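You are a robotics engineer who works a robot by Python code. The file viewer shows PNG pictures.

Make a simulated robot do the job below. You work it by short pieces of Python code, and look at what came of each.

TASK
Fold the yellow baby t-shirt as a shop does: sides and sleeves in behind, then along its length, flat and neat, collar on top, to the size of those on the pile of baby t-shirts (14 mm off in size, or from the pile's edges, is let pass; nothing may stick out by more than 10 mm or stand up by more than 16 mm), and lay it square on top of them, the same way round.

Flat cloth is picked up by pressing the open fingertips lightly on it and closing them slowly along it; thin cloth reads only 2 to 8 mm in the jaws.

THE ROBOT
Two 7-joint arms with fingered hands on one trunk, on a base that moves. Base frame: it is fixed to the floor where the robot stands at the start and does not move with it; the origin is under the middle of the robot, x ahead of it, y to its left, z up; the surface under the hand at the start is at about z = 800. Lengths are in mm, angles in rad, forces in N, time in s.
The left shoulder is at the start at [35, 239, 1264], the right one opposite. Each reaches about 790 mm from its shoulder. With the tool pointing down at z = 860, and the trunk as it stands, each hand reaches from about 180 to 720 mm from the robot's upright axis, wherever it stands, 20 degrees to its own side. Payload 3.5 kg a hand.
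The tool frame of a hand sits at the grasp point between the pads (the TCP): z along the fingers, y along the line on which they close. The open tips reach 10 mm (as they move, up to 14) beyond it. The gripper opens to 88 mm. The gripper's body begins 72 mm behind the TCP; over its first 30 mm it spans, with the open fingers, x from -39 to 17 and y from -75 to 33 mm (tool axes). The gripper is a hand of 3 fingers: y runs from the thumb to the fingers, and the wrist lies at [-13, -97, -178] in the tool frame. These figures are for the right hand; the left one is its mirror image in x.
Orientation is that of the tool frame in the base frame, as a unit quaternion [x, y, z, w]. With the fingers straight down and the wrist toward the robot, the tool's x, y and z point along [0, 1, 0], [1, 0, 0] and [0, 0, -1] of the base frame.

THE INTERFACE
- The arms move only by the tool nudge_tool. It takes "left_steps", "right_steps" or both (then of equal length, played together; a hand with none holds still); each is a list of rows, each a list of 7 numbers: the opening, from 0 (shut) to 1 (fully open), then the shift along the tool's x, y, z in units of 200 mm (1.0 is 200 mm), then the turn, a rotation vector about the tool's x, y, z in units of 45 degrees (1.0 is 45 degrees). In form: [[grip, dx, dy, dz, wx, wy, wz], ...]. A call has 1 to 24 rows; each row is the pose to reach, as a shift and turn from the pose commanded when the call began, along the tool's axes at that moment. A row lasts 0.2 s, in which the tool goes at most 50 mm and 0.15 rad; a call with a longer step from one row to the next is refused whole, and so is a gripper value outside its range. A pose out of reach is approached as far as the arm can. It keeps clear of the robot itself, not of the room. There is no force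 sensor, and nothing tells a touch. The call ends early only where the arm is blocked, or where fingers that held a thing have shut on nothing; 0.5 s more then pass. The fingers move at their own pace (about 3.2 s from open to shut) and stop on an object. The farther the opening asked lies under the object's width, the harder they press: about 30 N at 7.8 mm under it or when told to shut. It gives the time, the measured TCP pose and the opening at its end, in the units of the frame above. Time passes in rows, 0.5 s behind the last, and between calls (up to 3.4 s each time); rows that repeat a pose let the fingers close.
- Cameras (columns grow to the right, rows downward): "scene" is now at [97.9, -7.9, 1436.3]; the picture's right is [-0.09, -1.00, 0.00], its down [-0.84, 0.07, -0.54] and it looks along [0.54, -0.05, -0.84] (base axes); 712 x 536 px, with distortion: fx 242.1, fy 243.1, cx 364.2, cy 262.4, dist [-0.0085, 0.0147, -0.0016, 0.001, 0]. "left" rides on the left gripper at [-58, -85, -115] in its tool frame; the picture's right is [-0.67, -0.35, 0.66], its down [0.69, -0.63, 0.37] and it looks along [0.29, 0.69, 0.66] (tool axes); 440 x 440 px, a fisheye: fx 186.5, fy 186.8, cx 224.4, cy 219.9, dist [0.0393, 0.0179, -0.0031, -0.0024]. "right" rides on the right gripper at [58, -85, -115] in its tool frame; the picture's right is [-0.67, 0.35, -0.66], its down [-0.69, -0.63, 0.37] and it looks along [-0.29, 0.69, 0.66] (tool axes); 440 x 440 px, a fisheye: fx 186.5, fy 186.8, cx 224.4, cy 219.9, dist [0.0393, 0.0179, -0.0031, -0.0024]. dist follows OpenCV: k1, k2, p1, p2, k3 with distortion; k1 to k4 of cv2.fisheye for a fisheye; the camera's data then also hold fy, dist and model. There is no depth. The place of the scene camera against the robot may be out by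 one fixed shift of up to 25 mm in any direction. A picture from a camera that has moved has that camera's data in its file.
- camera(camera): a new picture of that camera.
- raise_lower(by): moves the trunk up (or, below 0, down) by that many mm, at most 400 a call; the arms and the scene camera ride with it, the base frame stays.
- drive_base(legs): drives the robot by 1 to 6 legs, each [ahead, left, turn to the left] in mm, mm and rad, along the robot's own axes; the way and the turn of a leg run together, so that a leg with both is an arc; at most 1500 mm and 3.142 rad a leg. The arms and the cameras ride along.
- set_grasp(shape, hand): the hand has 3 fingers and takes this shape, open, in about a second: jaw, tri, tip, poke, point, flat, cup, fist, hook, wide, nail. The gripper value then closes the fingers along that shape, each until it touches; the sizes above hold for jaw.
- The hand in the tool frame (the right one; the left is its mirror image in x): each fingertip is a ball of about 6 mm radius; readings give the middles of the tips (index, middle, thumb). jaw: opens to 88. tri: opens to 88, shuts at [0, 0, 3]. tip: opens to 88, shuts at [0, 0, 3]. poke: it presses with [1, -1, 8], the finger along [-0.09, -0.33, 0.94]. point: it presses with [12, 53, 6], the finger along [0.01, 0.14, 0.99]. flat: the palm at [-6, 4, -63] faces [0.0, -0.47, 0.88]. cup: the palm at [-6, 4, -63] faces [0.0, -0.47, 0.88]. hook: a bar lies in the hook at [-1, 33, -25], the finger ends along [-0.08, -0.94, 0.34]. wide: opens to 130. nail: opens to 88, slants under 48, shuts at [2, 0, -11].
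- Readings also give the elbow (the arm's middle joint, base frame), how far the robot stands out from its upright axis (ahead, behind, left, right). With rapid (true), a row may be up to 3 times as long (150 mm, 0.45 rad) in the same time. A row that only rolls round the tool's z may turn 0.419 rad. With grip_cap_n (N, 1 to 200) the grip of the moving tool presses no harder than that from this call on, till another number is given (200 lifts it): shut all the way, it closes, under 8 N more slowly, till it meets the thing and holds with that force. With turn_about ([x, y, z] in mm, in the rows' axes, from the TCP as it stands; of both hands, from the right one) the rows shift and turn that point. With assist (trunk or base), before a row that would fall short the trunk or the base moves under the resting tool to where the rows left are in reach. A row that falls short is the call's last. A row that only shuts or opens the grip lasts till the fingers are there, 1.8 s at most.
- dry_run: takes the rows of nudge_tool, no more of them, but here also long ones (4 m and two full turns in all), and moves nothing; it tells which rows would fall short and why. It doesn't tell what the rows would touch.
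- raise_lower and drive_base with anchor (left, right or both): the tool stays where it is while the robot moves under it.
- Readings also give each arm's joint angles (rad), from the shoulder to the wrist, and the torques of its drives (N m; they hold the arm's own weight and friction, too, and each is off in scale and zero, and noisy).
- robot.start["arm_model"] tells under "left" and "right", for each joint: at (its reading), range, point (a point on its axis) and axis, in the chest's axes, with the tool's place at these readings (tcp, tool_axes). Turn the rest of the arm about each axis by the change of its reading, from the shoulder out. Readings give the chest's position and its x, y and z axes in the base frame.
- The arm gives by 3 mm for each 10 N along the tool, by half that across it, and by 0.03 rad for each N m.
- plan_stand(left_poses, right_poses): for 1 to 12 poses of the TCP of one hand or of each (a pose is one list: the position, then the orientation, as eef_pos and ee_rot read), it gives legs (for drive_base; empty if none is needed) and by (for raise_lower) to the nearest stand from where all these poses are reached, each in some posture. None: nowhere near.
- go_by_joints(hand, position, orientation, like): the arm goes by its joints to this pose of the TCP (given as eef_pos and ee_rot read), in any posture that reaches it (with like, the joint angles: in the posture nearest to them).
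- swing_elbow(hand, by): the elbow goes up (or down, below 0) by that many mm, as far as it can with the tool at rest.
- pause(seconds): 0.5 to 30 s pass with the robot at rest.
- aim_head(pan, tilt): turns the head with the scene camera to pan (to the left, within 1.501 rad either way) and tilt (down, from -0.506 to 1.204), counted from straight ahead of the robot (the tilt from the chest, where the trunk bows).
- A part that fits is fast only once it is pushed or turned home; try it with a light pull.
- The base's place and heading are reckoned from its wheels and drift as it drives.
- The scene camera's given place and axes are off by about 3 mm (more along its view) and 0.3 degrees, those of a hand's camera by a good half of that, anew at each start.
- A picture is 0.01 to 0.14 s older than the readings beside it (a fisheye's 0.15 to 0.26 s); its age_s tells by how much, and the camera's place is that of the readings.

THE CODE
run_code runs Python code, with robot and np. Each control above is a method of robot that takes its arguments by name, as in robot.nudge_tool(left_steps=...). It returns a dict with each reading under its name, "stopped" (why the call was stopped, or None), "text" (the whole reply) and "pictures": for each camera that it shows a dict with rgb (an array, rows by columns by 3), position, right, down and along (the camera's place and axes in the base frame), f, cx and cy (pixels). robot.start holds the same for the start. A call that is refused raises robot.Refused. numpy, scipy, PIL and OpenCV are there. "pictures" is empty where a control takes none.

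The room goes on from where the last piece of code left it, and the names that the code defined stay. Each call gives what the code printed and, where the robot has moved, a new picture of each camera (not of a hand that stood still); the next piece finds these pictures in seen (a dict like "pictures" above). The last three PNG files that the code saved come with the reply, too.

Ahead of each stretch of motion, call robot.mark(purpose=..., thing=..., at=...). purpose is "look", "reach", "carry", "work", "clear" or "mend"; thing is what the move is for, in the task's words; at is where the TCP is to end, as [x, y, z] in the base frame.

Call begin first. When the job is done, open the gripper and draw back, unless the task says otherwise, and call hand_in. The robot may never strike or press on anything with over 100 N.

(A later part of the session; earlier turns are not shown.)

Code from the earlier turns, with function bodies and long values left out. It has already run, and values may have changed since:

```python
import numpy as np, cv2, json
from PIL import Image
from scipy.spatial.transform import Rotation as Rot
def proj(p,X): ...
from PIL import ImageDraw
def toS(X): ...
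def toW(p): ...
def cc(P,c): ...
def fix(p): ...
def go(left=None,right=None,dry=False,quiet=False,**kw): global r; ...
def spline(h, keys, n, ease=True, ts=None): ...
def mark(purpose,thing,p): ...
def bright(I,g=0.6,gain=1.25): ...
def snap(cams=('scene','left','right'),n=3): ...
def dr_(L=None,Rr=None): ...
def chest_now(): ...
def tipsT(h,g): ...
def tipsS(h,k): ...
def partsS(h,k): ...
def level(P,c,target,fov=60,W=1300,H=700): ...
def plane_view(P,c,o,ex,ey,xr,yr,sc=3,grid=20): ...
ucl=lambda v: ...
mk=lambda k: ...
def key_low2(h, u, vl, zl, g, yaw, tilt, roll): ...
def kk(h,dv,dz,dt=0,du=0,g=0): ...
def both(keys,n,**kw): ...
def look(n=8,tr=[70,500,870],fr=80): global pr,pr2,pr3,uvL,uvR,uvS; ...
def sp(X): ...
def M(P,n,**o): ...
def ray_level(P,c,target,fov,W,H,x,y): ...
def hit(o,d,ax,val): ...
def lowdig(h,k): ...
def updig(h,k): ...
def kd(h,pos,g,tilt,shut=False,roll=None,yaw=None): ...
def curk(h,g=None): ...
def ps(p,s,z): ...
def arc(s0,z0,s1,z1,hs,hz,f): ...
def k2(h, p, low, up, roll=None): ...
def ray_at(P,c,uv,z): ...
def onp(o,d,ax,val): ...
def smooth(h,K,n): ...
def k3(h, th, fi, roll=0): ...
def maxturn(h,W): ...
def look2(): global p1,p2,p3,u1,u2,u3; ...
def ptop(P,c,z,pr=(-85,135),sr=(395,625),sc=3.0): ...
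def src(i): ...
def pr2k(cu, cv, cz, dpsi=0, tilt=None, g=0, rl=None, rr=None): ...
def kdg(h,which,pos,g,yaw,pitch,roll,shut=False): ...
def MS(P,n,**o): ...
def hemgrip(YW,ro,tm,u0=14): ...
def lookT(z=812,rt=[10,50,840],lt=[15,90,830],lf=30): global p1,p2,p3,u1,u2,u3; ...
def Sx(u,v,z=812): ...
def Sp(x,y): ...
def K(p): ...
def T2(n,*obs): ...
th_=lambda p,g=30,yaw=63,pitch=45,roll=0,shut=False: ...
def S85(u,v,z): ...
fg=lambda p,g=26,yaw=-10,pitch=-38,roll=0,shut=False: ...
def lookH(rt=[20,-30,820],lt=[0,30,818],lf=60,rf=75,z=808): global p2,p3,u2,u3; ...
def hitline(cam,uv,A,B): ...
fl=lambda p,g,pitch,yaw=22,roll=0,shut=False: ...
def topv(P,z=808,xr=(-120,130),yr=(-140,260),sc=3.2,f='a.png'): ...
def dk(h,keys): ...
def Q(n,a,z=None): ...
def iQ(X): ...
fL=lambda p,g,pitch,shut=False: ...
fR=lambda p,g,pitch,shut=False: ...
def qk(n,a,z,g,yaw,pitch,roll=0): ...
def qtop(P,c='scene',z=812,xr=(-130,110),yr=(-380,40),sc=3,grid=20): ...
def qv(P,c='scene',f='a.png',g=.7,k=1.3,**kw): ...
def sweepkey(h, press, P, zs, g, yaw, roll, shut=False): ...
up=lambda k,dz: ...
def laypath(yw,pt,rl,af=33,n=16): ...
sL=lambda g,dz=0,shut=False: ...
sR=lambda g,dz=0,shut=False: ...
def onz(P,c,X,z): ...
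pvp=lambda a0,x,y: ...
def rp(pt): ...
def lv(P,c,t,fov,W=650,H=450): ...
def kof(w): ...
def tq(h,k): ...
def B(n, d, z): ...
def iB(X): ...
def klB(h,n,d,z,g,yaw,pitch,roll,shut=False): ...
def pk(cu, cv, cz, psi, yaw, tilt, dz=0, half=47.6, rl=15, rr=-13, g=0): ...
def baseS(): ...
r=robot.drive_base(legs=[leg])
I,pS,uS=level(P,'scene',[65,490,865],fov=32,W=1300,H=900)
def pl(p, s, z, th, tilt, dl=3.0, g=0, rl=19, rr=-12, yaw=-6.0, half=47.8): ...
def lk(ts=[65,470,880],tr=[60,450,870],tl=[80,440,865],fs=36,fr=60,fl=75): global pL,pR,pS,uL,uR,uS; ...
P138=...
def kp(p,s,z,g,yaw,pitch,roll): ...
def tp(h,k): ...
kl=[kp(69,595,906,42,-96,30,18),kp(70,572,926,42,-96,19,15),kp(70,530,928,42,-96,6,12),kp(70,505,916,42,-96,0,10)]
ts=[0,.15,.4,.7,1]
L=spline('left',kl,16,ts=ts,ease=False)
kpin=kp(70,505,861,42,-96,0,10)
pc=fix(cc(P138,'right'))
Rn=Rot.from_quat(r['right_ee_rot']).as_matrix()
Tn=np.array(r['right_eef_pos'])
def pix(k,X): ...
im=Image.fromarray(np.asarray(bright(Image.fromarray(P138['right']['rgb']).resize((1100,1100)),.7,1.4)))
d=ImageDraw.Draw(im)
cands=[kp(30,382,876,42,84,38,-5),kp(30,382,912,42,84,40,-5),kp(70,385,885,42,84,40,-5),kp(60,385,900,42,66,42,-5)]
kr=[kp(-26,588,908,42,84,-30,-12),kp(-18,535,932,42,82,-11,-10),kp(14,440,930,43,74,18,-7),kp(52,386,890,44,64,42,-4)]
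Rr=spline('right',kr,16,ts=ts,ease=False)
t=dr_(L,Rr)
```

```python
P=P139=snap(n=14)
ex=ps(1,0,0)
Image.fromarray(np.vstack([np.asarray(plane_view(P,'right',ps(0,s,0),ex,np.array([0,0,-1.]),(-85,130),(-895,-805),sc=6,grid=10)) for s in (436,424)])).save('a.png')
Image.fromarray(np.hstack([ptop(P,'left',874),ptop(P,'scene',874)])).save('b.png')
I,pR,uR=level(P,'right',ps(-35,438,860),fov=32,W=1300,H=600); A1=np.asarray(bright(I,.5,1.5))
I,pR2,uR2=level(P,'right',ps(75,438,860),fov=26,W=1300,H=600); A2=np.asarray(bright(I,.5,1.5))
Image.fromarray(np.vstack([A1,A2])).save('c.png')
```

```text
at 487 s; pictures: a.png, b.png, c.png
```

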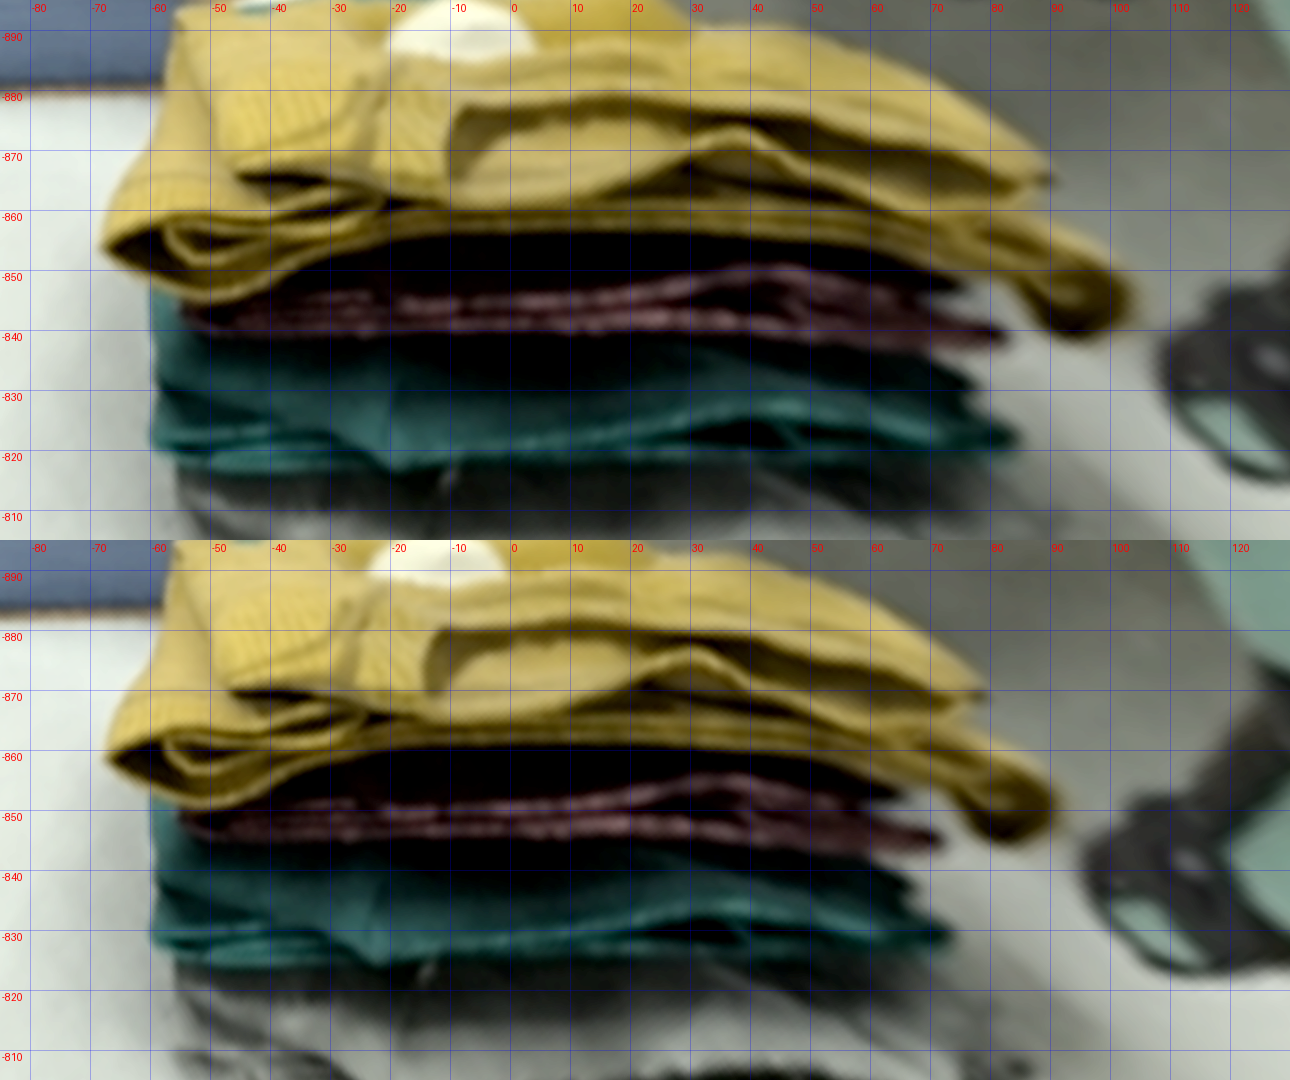

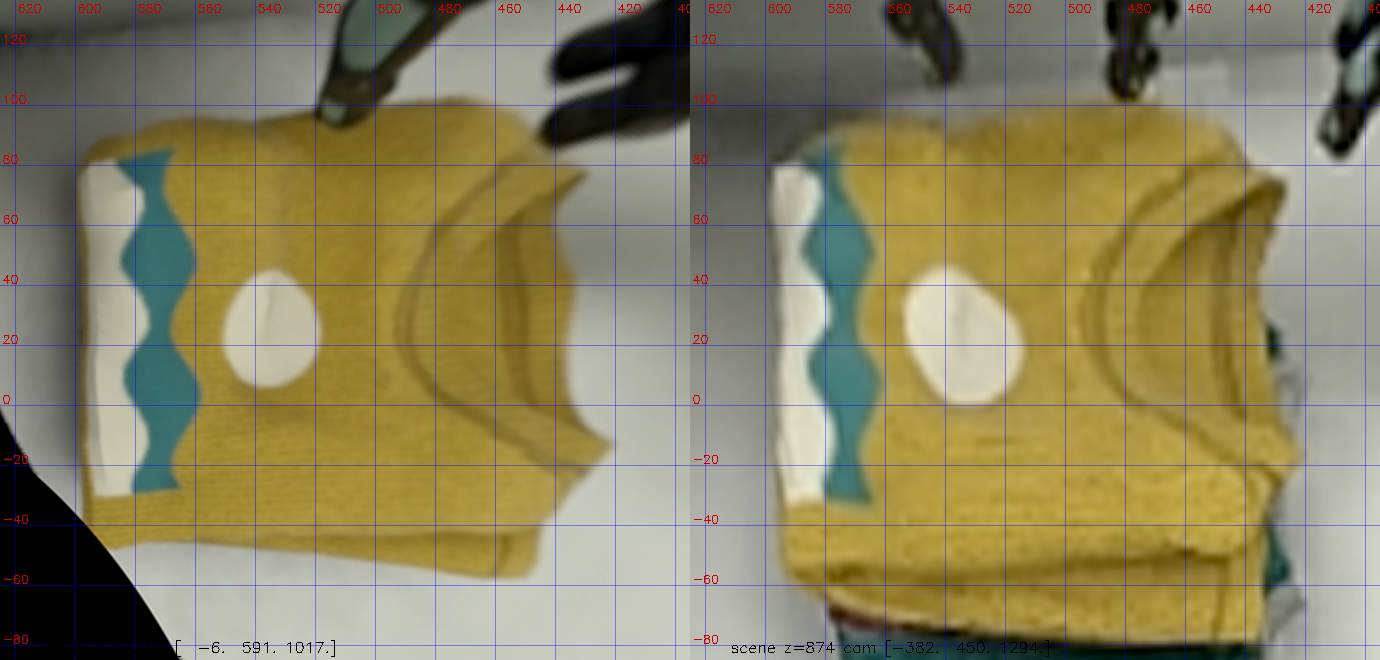

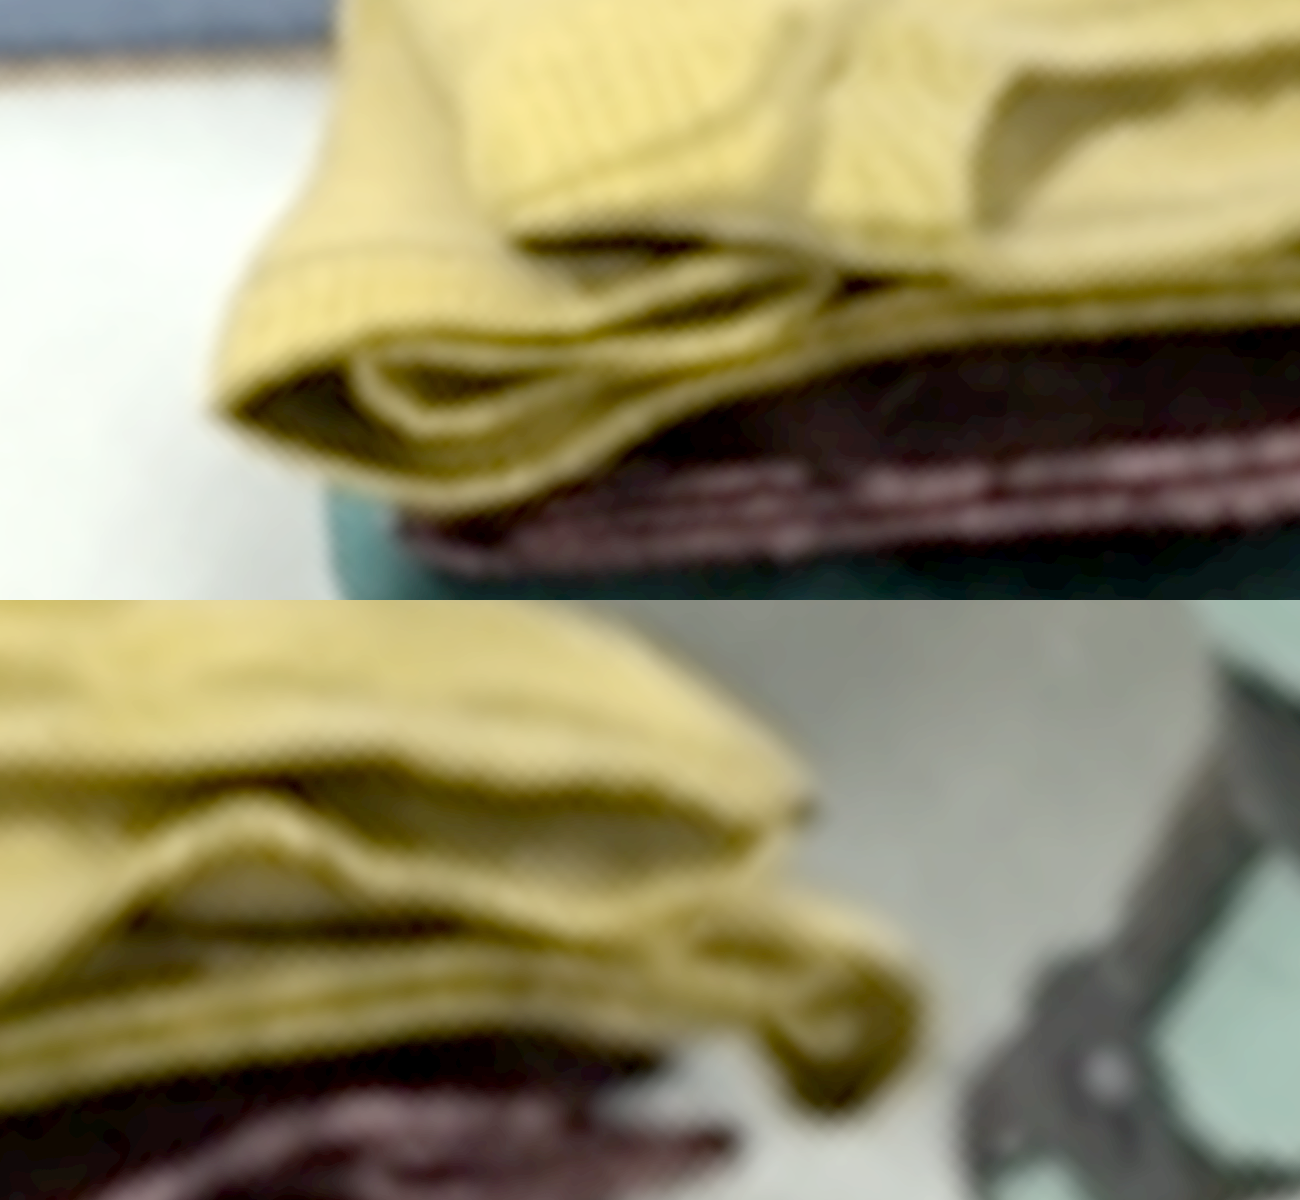

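```python
YT,PT,GT=35,48,45
def kt(p,s,z,yaw=None,pitch=None,g=None): return kdg('right','thumb',ps(p,s,z),GT if g is None else g,YT if yaw is None else yaw,PT if pitch is None else pitch,0)
kr=[kt(-15,378,886,yaw=52,pitch=45),kt(-62,432,888,yaw=39),kt(-63,459,874),kt(-61,461,861)]
kl=[kp(70,505,903,42,-96,0,10),kp(70,505,880,42,-96,0,10),kp(70,505,866,42,-96,0,10),kp(70,505,864,42,-96,0,10)]
ts=[0,.3,.62,.85,1]
L=spline('left',kl,12,ts=ts,ease=False); Rr=spline('right',kr,12,ts=ts,ease=False)
for p_,z_ in ((-59,855),(-55,852.5),(-51,852),(-47,852)):
    Rr.append(mk(kt(p_,461,z_))); L.append(L[-1])
for a,b in zip(L,Rr): print(tp('left',kof(a))[2],tp('right',kof(b)))
print(maxturn('right',Rr)); t=dr_(L,Rr); print(t)
if t.startswith('every row'):
    mark('work','tuck in the hem corner of the yellow t-shirt',kt(-34,461,852)[:3])
    go(L,Rr)
    P140=lk(ts=[60,495,860],tr=ps(-45,475,858),tl=[60,490,865],fs=30,fr=75,fl=90)
    for c in P140: print(c,sp(toS(cc(P140,c)['position'])))
```

```text
[70.0, 533.0, 911.0] [[39.0, 409.0, 913.0], [52.0, 403.0, 914.0], [27.0, 367.0, 875.0]]
[70.0, 533.0, 907.0] [[24.0, 411.0, 919.0], [36.0, 404.0, 920.0], [9.0, 370.0, 881.0]]
[70.0, 533.0, 903.0] [[10.0, 414.0, 924.0], [22.0, 406.0, 925.0], [-6.0, 375.0, 885.0]]
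[70.0, 533.0, 899.0] [[-2.0, 419.0, 926.0], [9.0, 411.0, 927.0], [-21.0, 381.0, 886.0]]
[70.0, 533.0, 893.0] [[-16.0, 430.0, 928.0], [-5.0, 421.0, 928.0], [-36.0, 394.0, 887.0]]
[70.0, 533.0, 886.0] [[-28.0, 444.0, 929.0], [-18.0, 435.0, 930.0], [-51.0, 410.0, 888.0]]
[70.0, 533.0, 880.0] [[-36.0, 459.0, 930.0], [-27.0, 448.0, 930.0], [-60.0, 426.0, 888.0]]
[70.0, 533.0, 874.0] [[-38.0, 470.0, 929.0], [-28.0, 460.0, 929.0], [-63.0, 439.0, 887.0]]
[70.0, 533.0, 868.0] [[-37.0, 481.0, 924.0], [-28.0, 471.0, 924.0], [-63.0, 451.0, 882.0]]
[70.0, 533.0, 864.0] [[-36.0, 488.0, 917.0], [-28.0, 478.0, 918.0], [-63.0, 458.0, 875.0]]
[70.0, 533.0, 862.0] [[-36.0, 490.0, 910.0], [-27.0, 479.0, 911.0], [-62.0, 460.0, 869.0]]
[70.0, 533.0, 862.0] [[-34.0, 491.0, 903.0], [-26.0, 480.0, 903.0], [-61.0, 461.0, 861.0]]
[70.0, 533.0, 862.0] [[-32.0, 491.0, 897.0], [-24.0, 480.0, 897.0], [-59.0, 461.0, 855.0]]
[70.0, 533.0, 862.0] [[-28.0, 491.0, 894.0], [-20.0, 480.0, 895.0], [-55.0, 461.0, 852.0]]
[70.0, 533.0, 862.0] [[-24.0, 491.0, 894.0], [-16.0, 480.0, 894.0], [-51.0, 461.0, 852.0]]
[70.0, 533.0, 862.0] [[-20.0, 491.0, 894.0], [-12.0, 480.0, 894.0], [-47.0, 461.0, 852.0]]
0.06830300281223144
every row is in reach
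["left joints allow a turn about the tool's z of: [0.349, -2.618]", "right joints allow a turn about the tool's z of: [2.793, -6.283]"]
t 491.3 stopped None chest z 1149.0
left S [123.7 494.2 863.8] cmd [124.1 494.5 864. ] ypr [-95.8   0.3  10.1] open 40.9 q [1.2, 0.29, -0.65, 0.97, 1.74, -1.46, -0.72]
    tips [[116.9, 467.6, 860.6], [130.7, 467.1, 861.9], [126.9, 521.3, 861.1]] tool [[-4.6, 27.1, 2.6], [9.2, 26.2, 3.7], [-0.1, -27.3, 2.6]] tq [14.27, 3.74, 5.16, 4.08, 0.42, 0.2, -0.02]
right S [ 16.7 473.6 876.1] cmd [ 17.7 473.6 875.6] ypr [34.6 47.8  0.3] open 44.2 q [0.78, 0.85, -1.21, 2.04, 2.2, 0.83, -1.67]
    tips [[32.2, 489.8, 893.6], [39.3, 478.4, 895.9], [2.1, 463.7, 853.0]] tool [[4.5, 27.7, 4.5], [-8.9, 29.0, 2.4], [0.2, -29.0, 2.4]] tq [9.61, 4.04, 3.96, 2.73, -0.38, -0.03, -0.04]
scene [-382.8  450.2 1294.1]
left [ -6.  592.9 965. ]
right [-182.6  422.5  891.8]
at 491 s; pictures: scene, right, left, a.png, b.png, c.png
```

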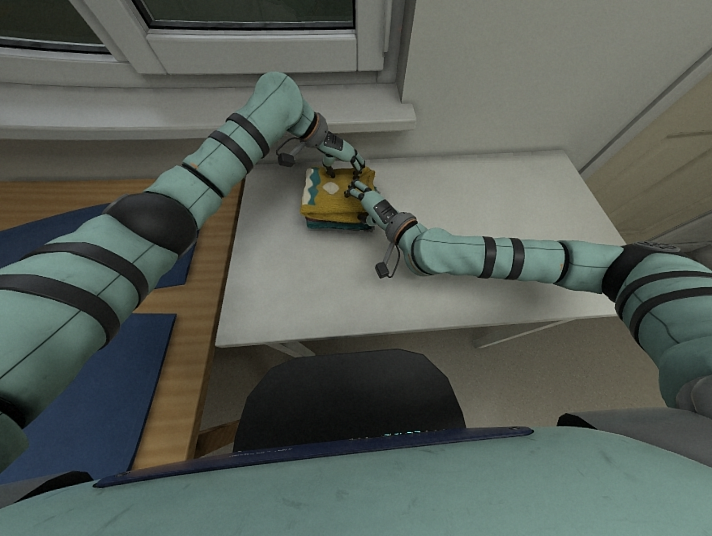

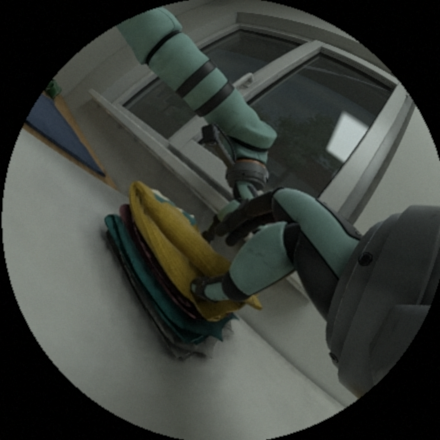

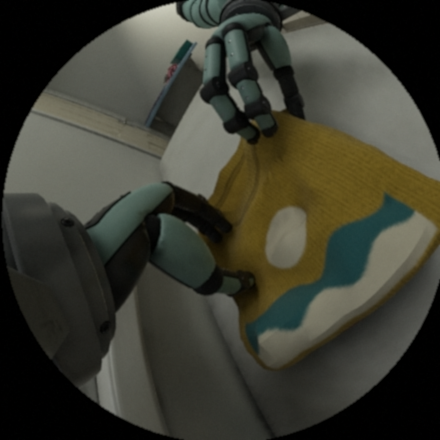

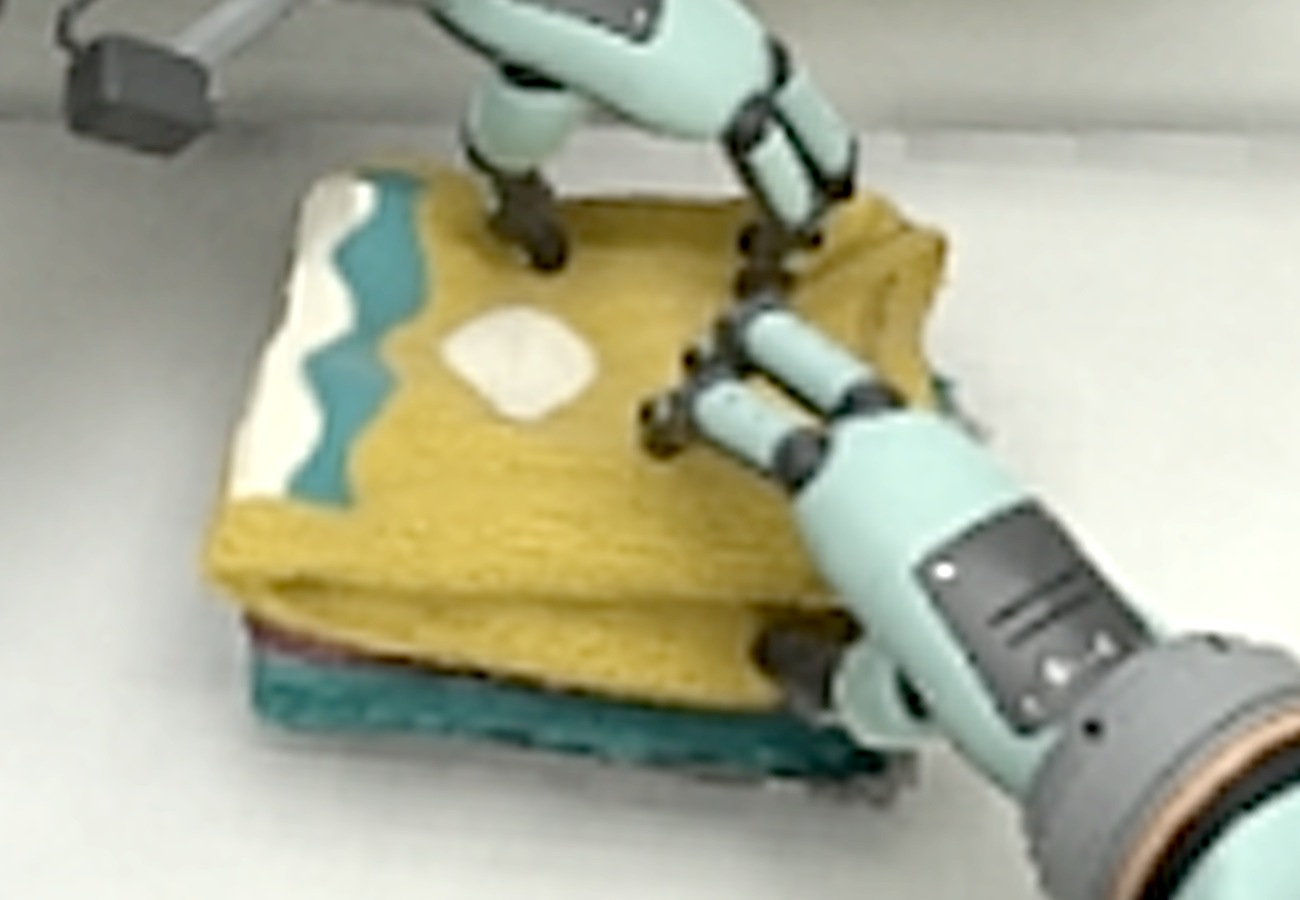

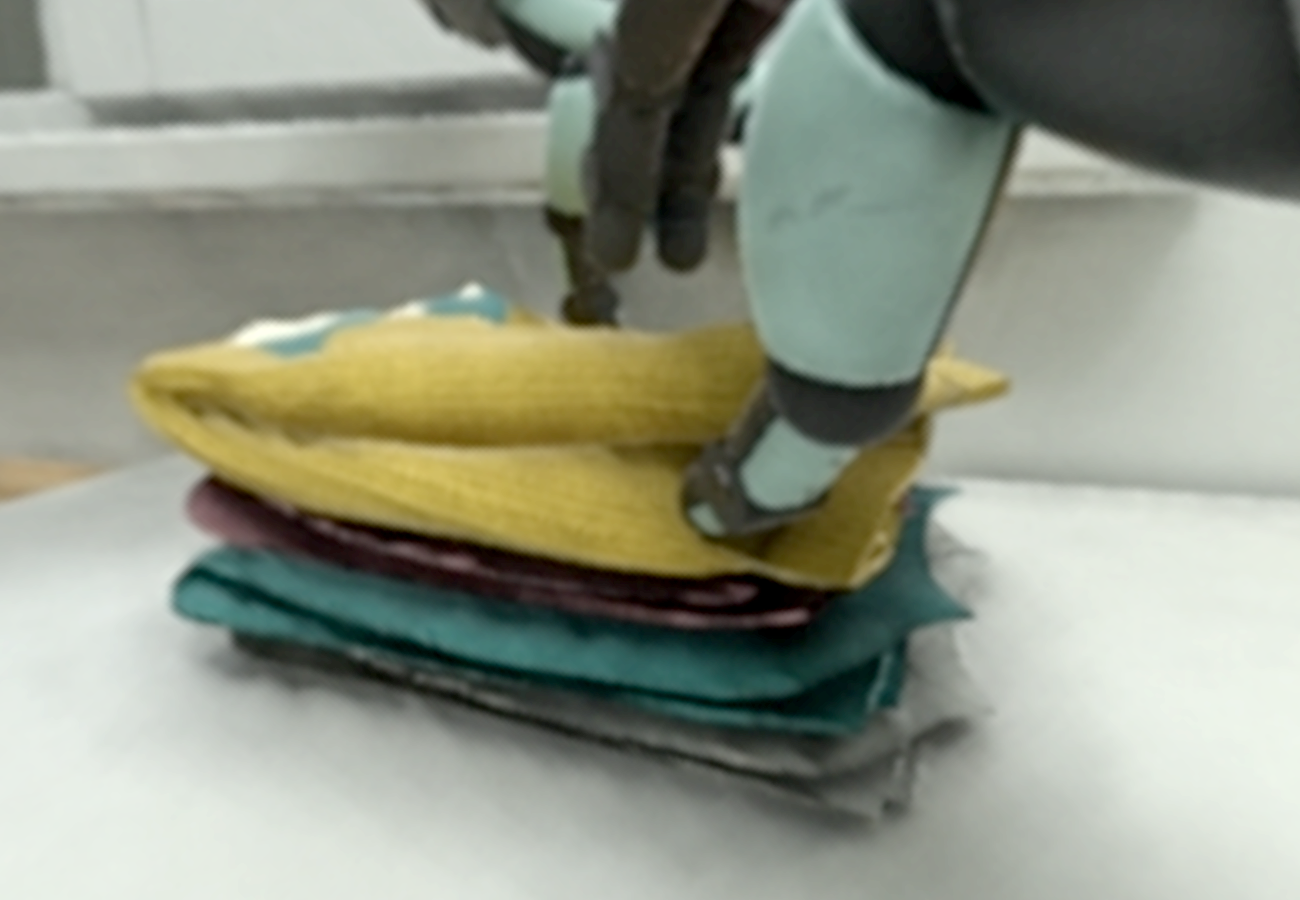

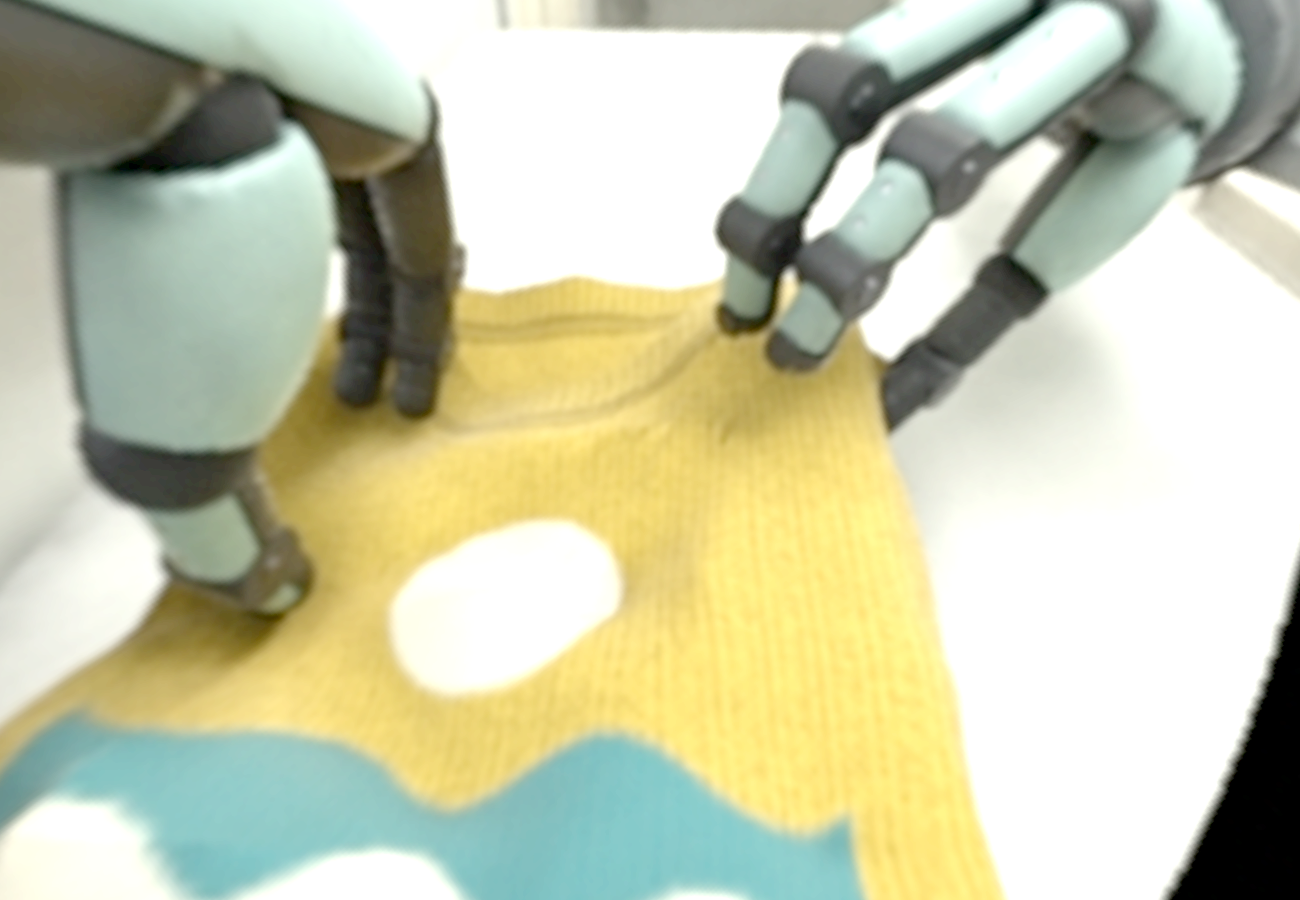

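```python
P=P140
def side(P,p,c='right',sr=(400,620),zr=(800,900),sc=6):
    return np.asarray(plane_view(P,c,ps(p,0,0),-ps(0,1,0),np.array([0,0,-1.]),(-sr[1],-sr[0]),(-zr[1],-zr[0]),sc=sc,grid=10))
Image.fromarray(np.vstack([side(P,-60),side(P,-48)])).save('a.png')
Image.fromarray(np.vstack([ptop(Pq,'scene',850,pr=(-90,-20),sr=(400,620),sc=6) for Pq in (P139,P)])).save('b.png')
M(P,'hem edge by thumb',scene=uS[708,740],right=uR[574,690])
M(P,'hem edge mid',scene=uS[685,560],right=uR[545,470])
M(P,'near fold corner',scene=uS[565,203],right=uR[385,130])
```

```text
hem edge by thumb [  2.3 471.  836.1] pile frame [-48.5 468.5 836.1] err 2.6
hem edge mid [  7.8 514.7 836.1] pile frame [-47.8 512.5 836.1] err 0.8
near fold corner [ 16.7 597.6 864.6] pile frame [-47.9 595.9 864.6] err 1.7
at 491 s; pictures: a.png, b.png
```

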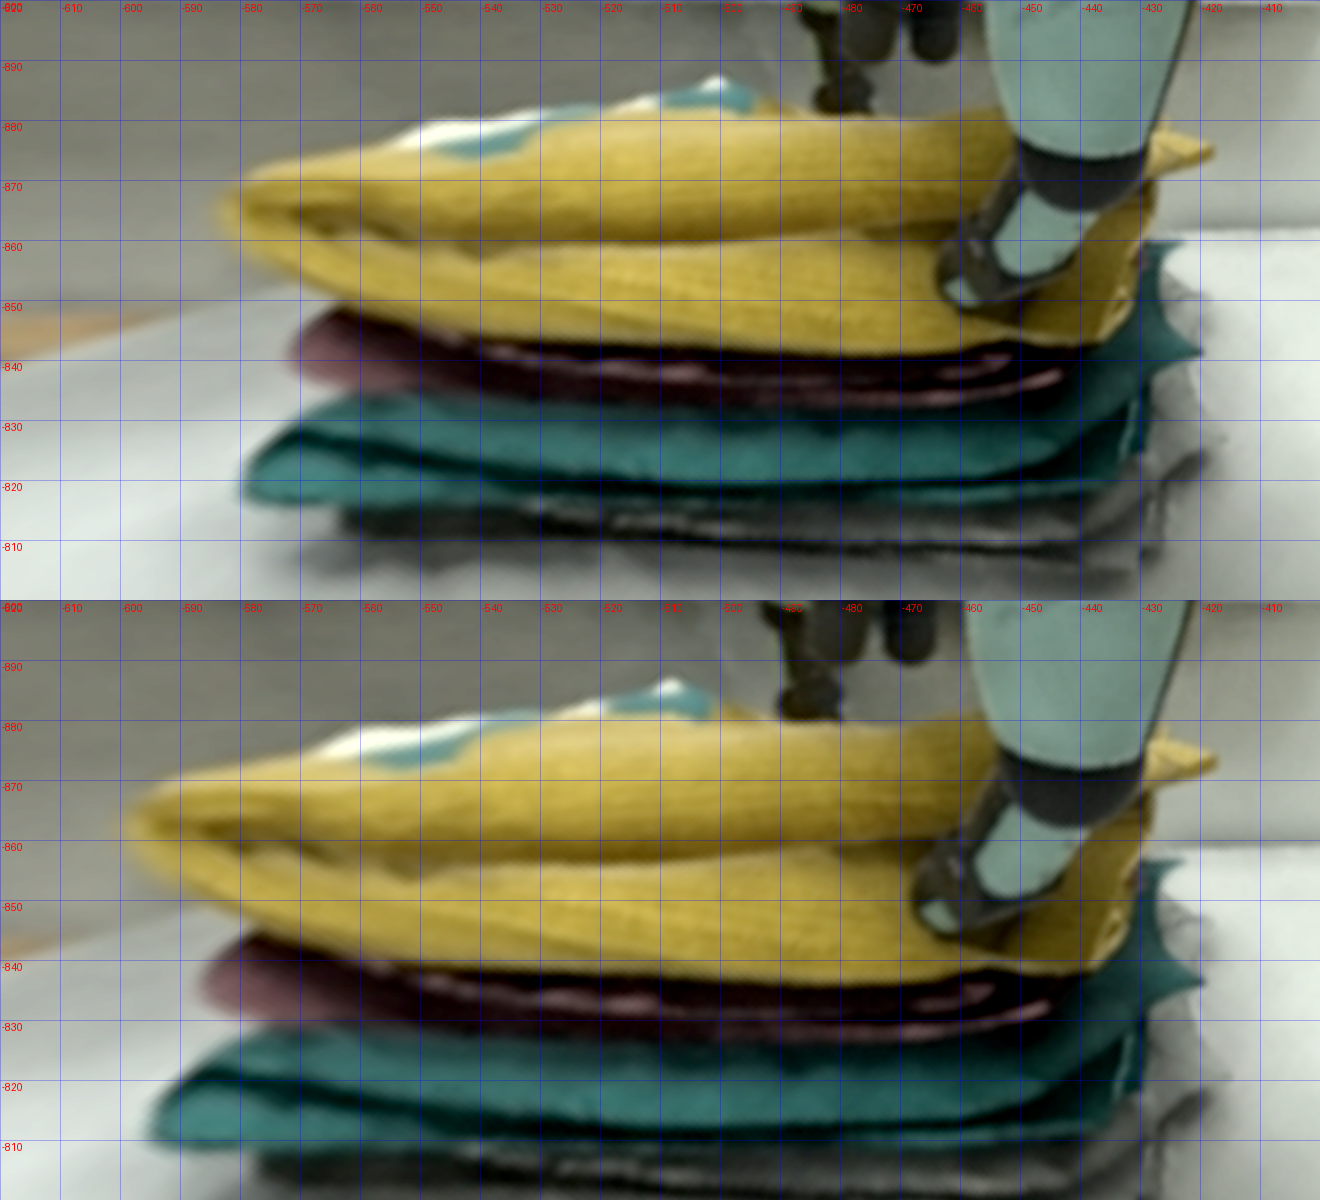

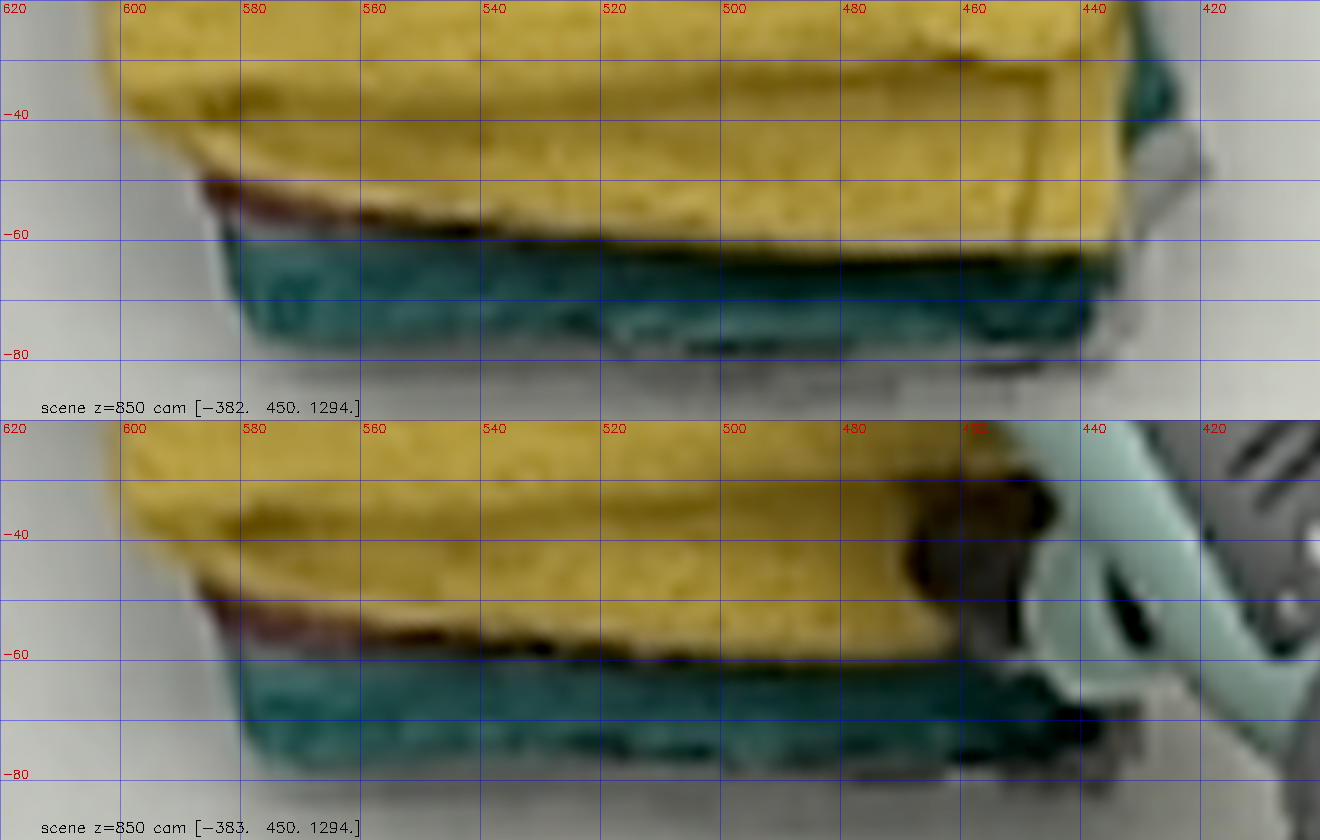

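```python
seq=[(-43,461,851.5),(-39,461,851.5),(-35,461,852),(-34,461,856),(-34,461,862),(-35,460.5,867),(-40,458,870),(-48,454,872),(-58,449,874),(-69,443,877),(-80,437,880)]
Rr=[mk(kt(*x)) for x in seq]
t=dr_([L[-1]]*len(Rr),Rr); print(t)
if t.startswith('every row'):
    go(None,Rr)
    P141=lk(ts=[60,495,860],tr=ps(-45,475,858),tl=[60,490,865],fs=30,fr=70,fl=90); P=P141
    for c in P: print(c,sp(toS(cc(P,c)['position'])))
    Image.fromarray(np.vstack([ptop(Pq,'scene',855,pr=(-90,-20),sr=(400,620),sc=6) for Pq in (P139,P)])).save('c.png')
```

```text
every row is in reach
["right joints allow a turn about the tool's z of: [2.269, -4.887]"]
t 493.9 stopped None chest z 1148.9
left S [123.6 494.1 863.8] cmd [124.1 494.5 864. ] ypr [-95.8   0.3  10.1] open 42.2 q [1.2, 0.29, -0.65, 0.97, 1.74, -1.46, -0.72]
    tips [[116.8, 467.6, 860.6], [130.6, 467.1, 861.9], [126.6, 521.7, 862.2]] tool [[-4.6, 27.1, 2.6], [9.2, 26.2, 3.7], [-0.1, -27.8, 1.5]] tq [14.74, 3.12, 4.76, 3.87, 0.32, 0.32, -0.02]
right S [-18.9 452.8 904. ] cmd [-17.7 453.3 903.6] ypr [34.6 47.8  0.3] open 45.2 q [0.75, 0.97, -1.2, 2.24, 2.22, 0.92, -1.75]
    tips [[-3.4, 469.0, 921.5], [3.7, 457.6, 923.8], [-33.6, 443.0, 880.9]] tool [[4.5, 27.7, 4.5], [-8.9, 29.0, 2.4], [0.2, -29.0, 2.4]] tq [8.55, 4.04, 3.54, 2.49, -0.42, -0.21, 0.07]
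scene [-383.1  449.8 1294. ]
left [ -6.2 592.8 965. ]
right [-215.9  398.2  919.7]
at 494 s; pictures: scene, right, a.png, b.png, c.png
```

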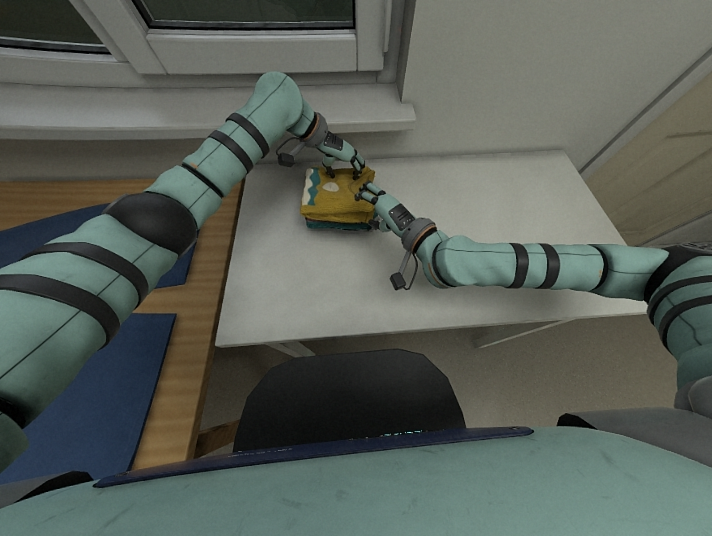

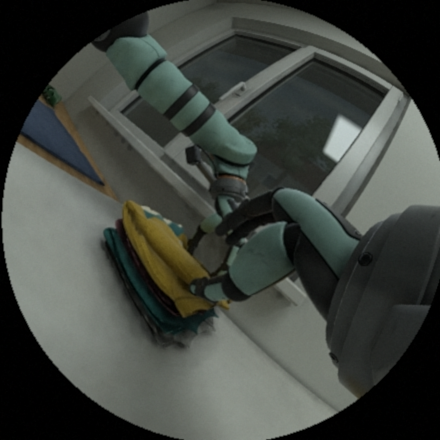

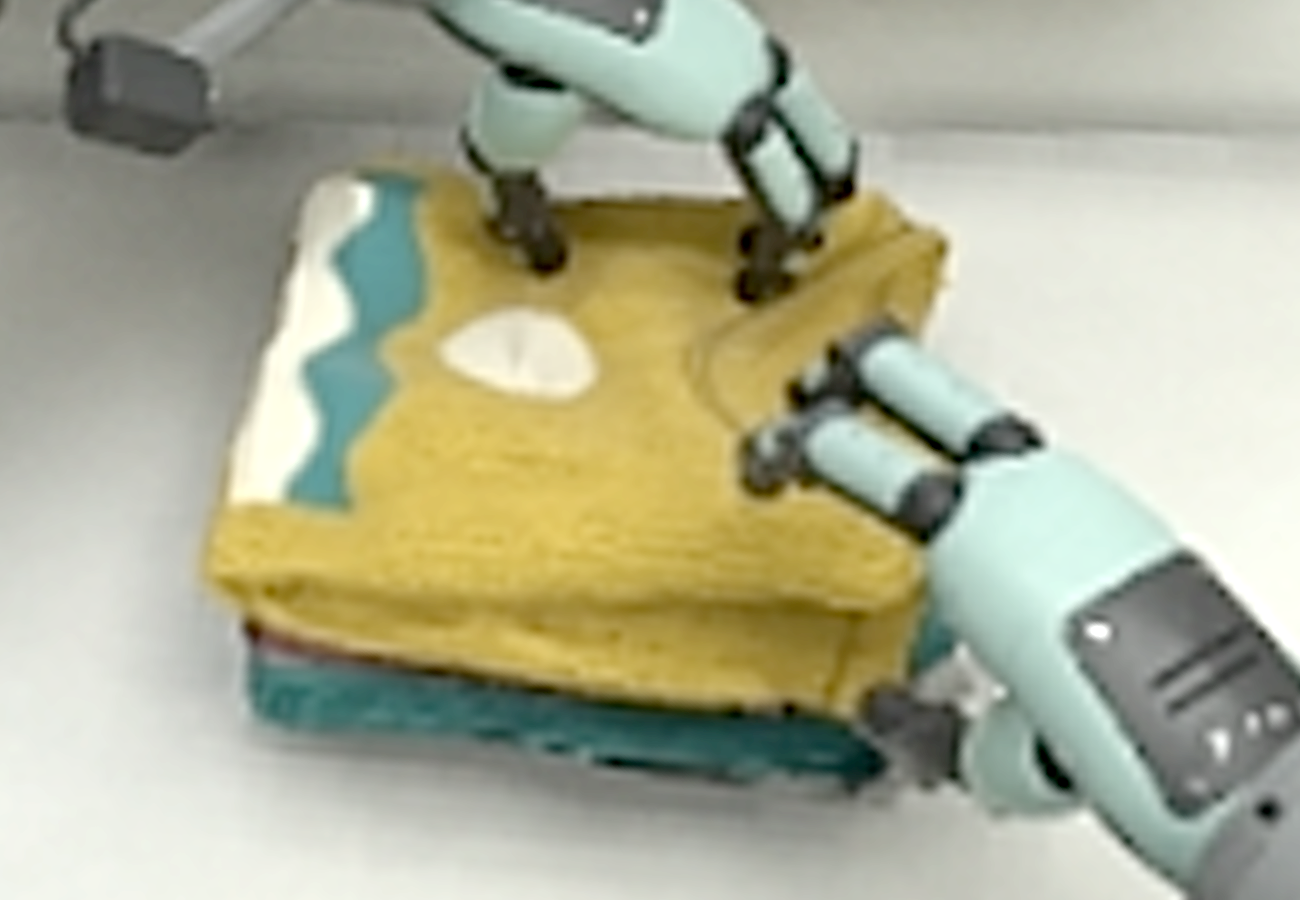

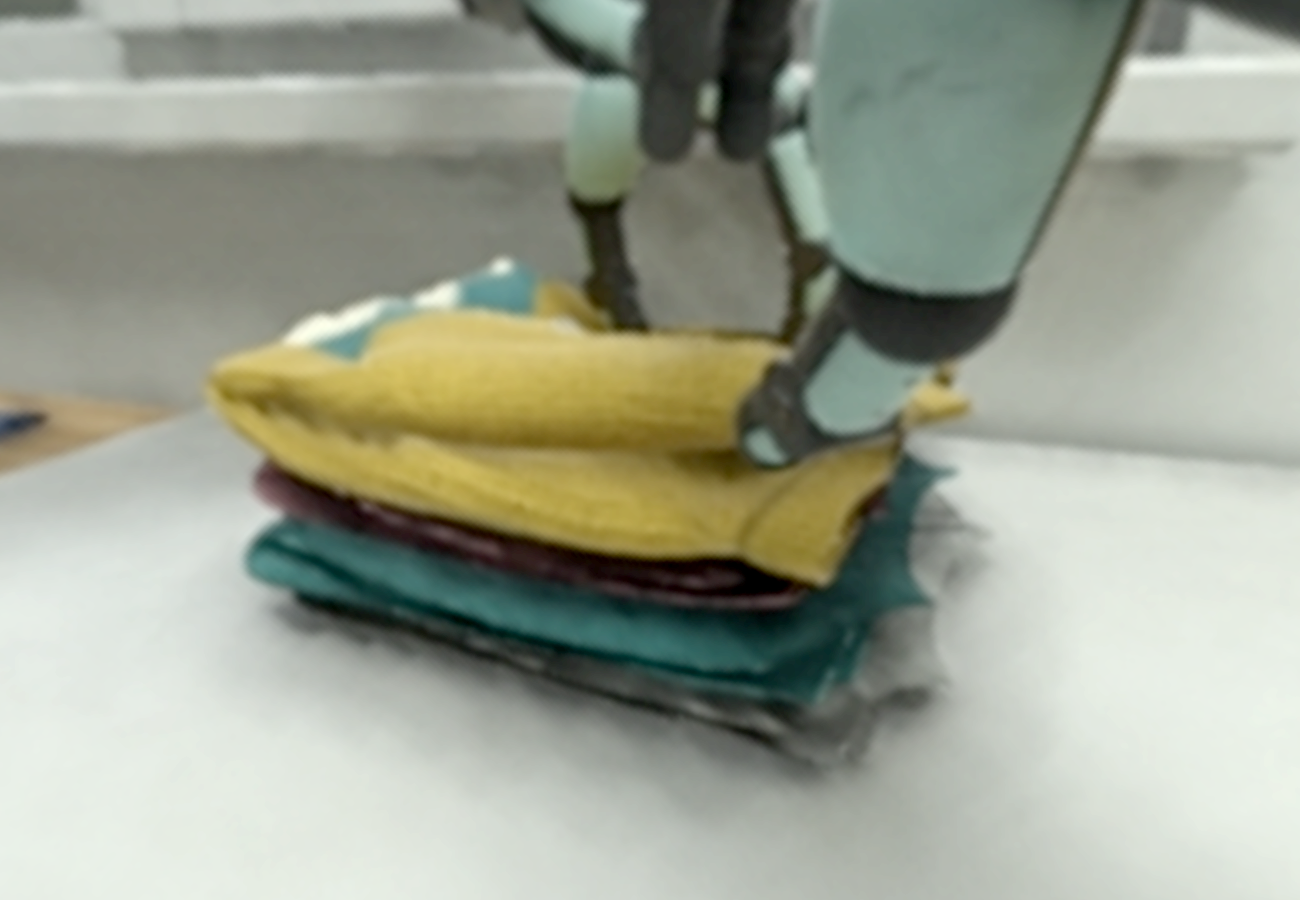

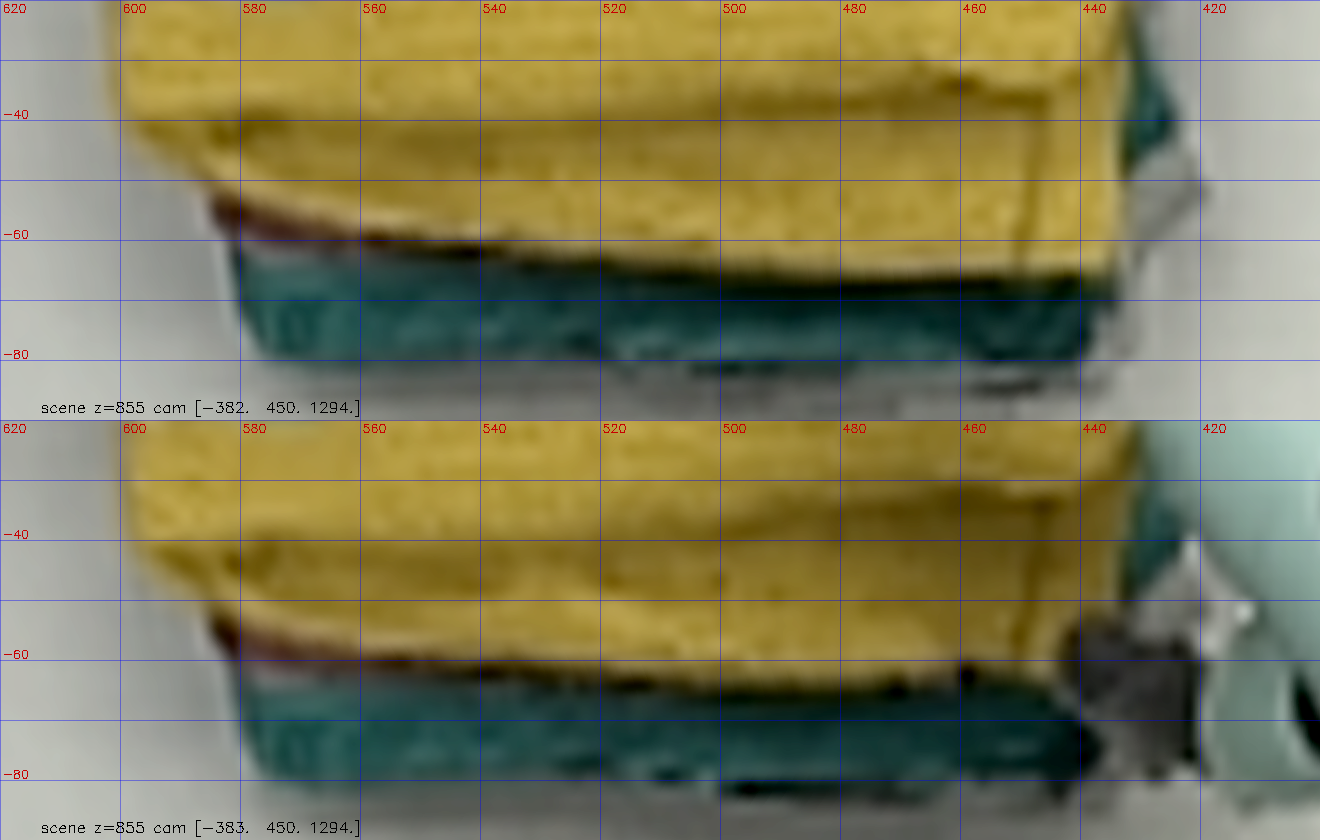

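```python
M(P,'hem seam end',scene=uS[710,832],right=uR[555,742])
M(P,'hem edge 490',scene=uS[705,665],right=uR[552,590])
M(P,'hem edge 540',scene=uS[665,450],right=uR[510,385])
M(P,'near fold corner',scene=uS[565,205],right=uR[385,208])
M(P,'teal near fold',scene=uS[700,250],right=uR[560,246])
M(P,'teal near shoulder',scene=uS[785,855],right=uR[700,815])
M(P,'pink near fold',scene=uS[632,246],right=uR[485,254])
Image.fromarray(np.vstack([side(P,-57),side(P,-47)])).save('a.png')
Image.fromarray(np.hstack([ptop(P,'scene',845),ptop(P,'left',875)])).save('b.png')
```

```text
hem seam end [ -3.8 453.3 841.9] pile frame [-52.7 450.2 841.9] err 1.0
hem edge 490 [  3.8 490.4 833.5] pile frame [-49.2 488.  833.5] err 0.2
hem edge 540 [  9.3 543.  836.7] pile frame [-49.4 540.8 836.7] err 2.3
near fold corner [ 17.5 598.4 861.9] pile frame [-47.2 596.8 861.9] err 2.3
teal near fold [ 15.2 593.1 813.7] pile frame [-49.  591.3 813.7] err 1.9
teal near shoulder [  2.5 441.6 805.5] pile frame [-45.2 439.3 805.5] err 2.7
pink near fold [ 21.2 592.5 833.2] pile frame [-42.9 591.3 833.2] err 1.8
at 494 s; pictures: a.png, b.png
```

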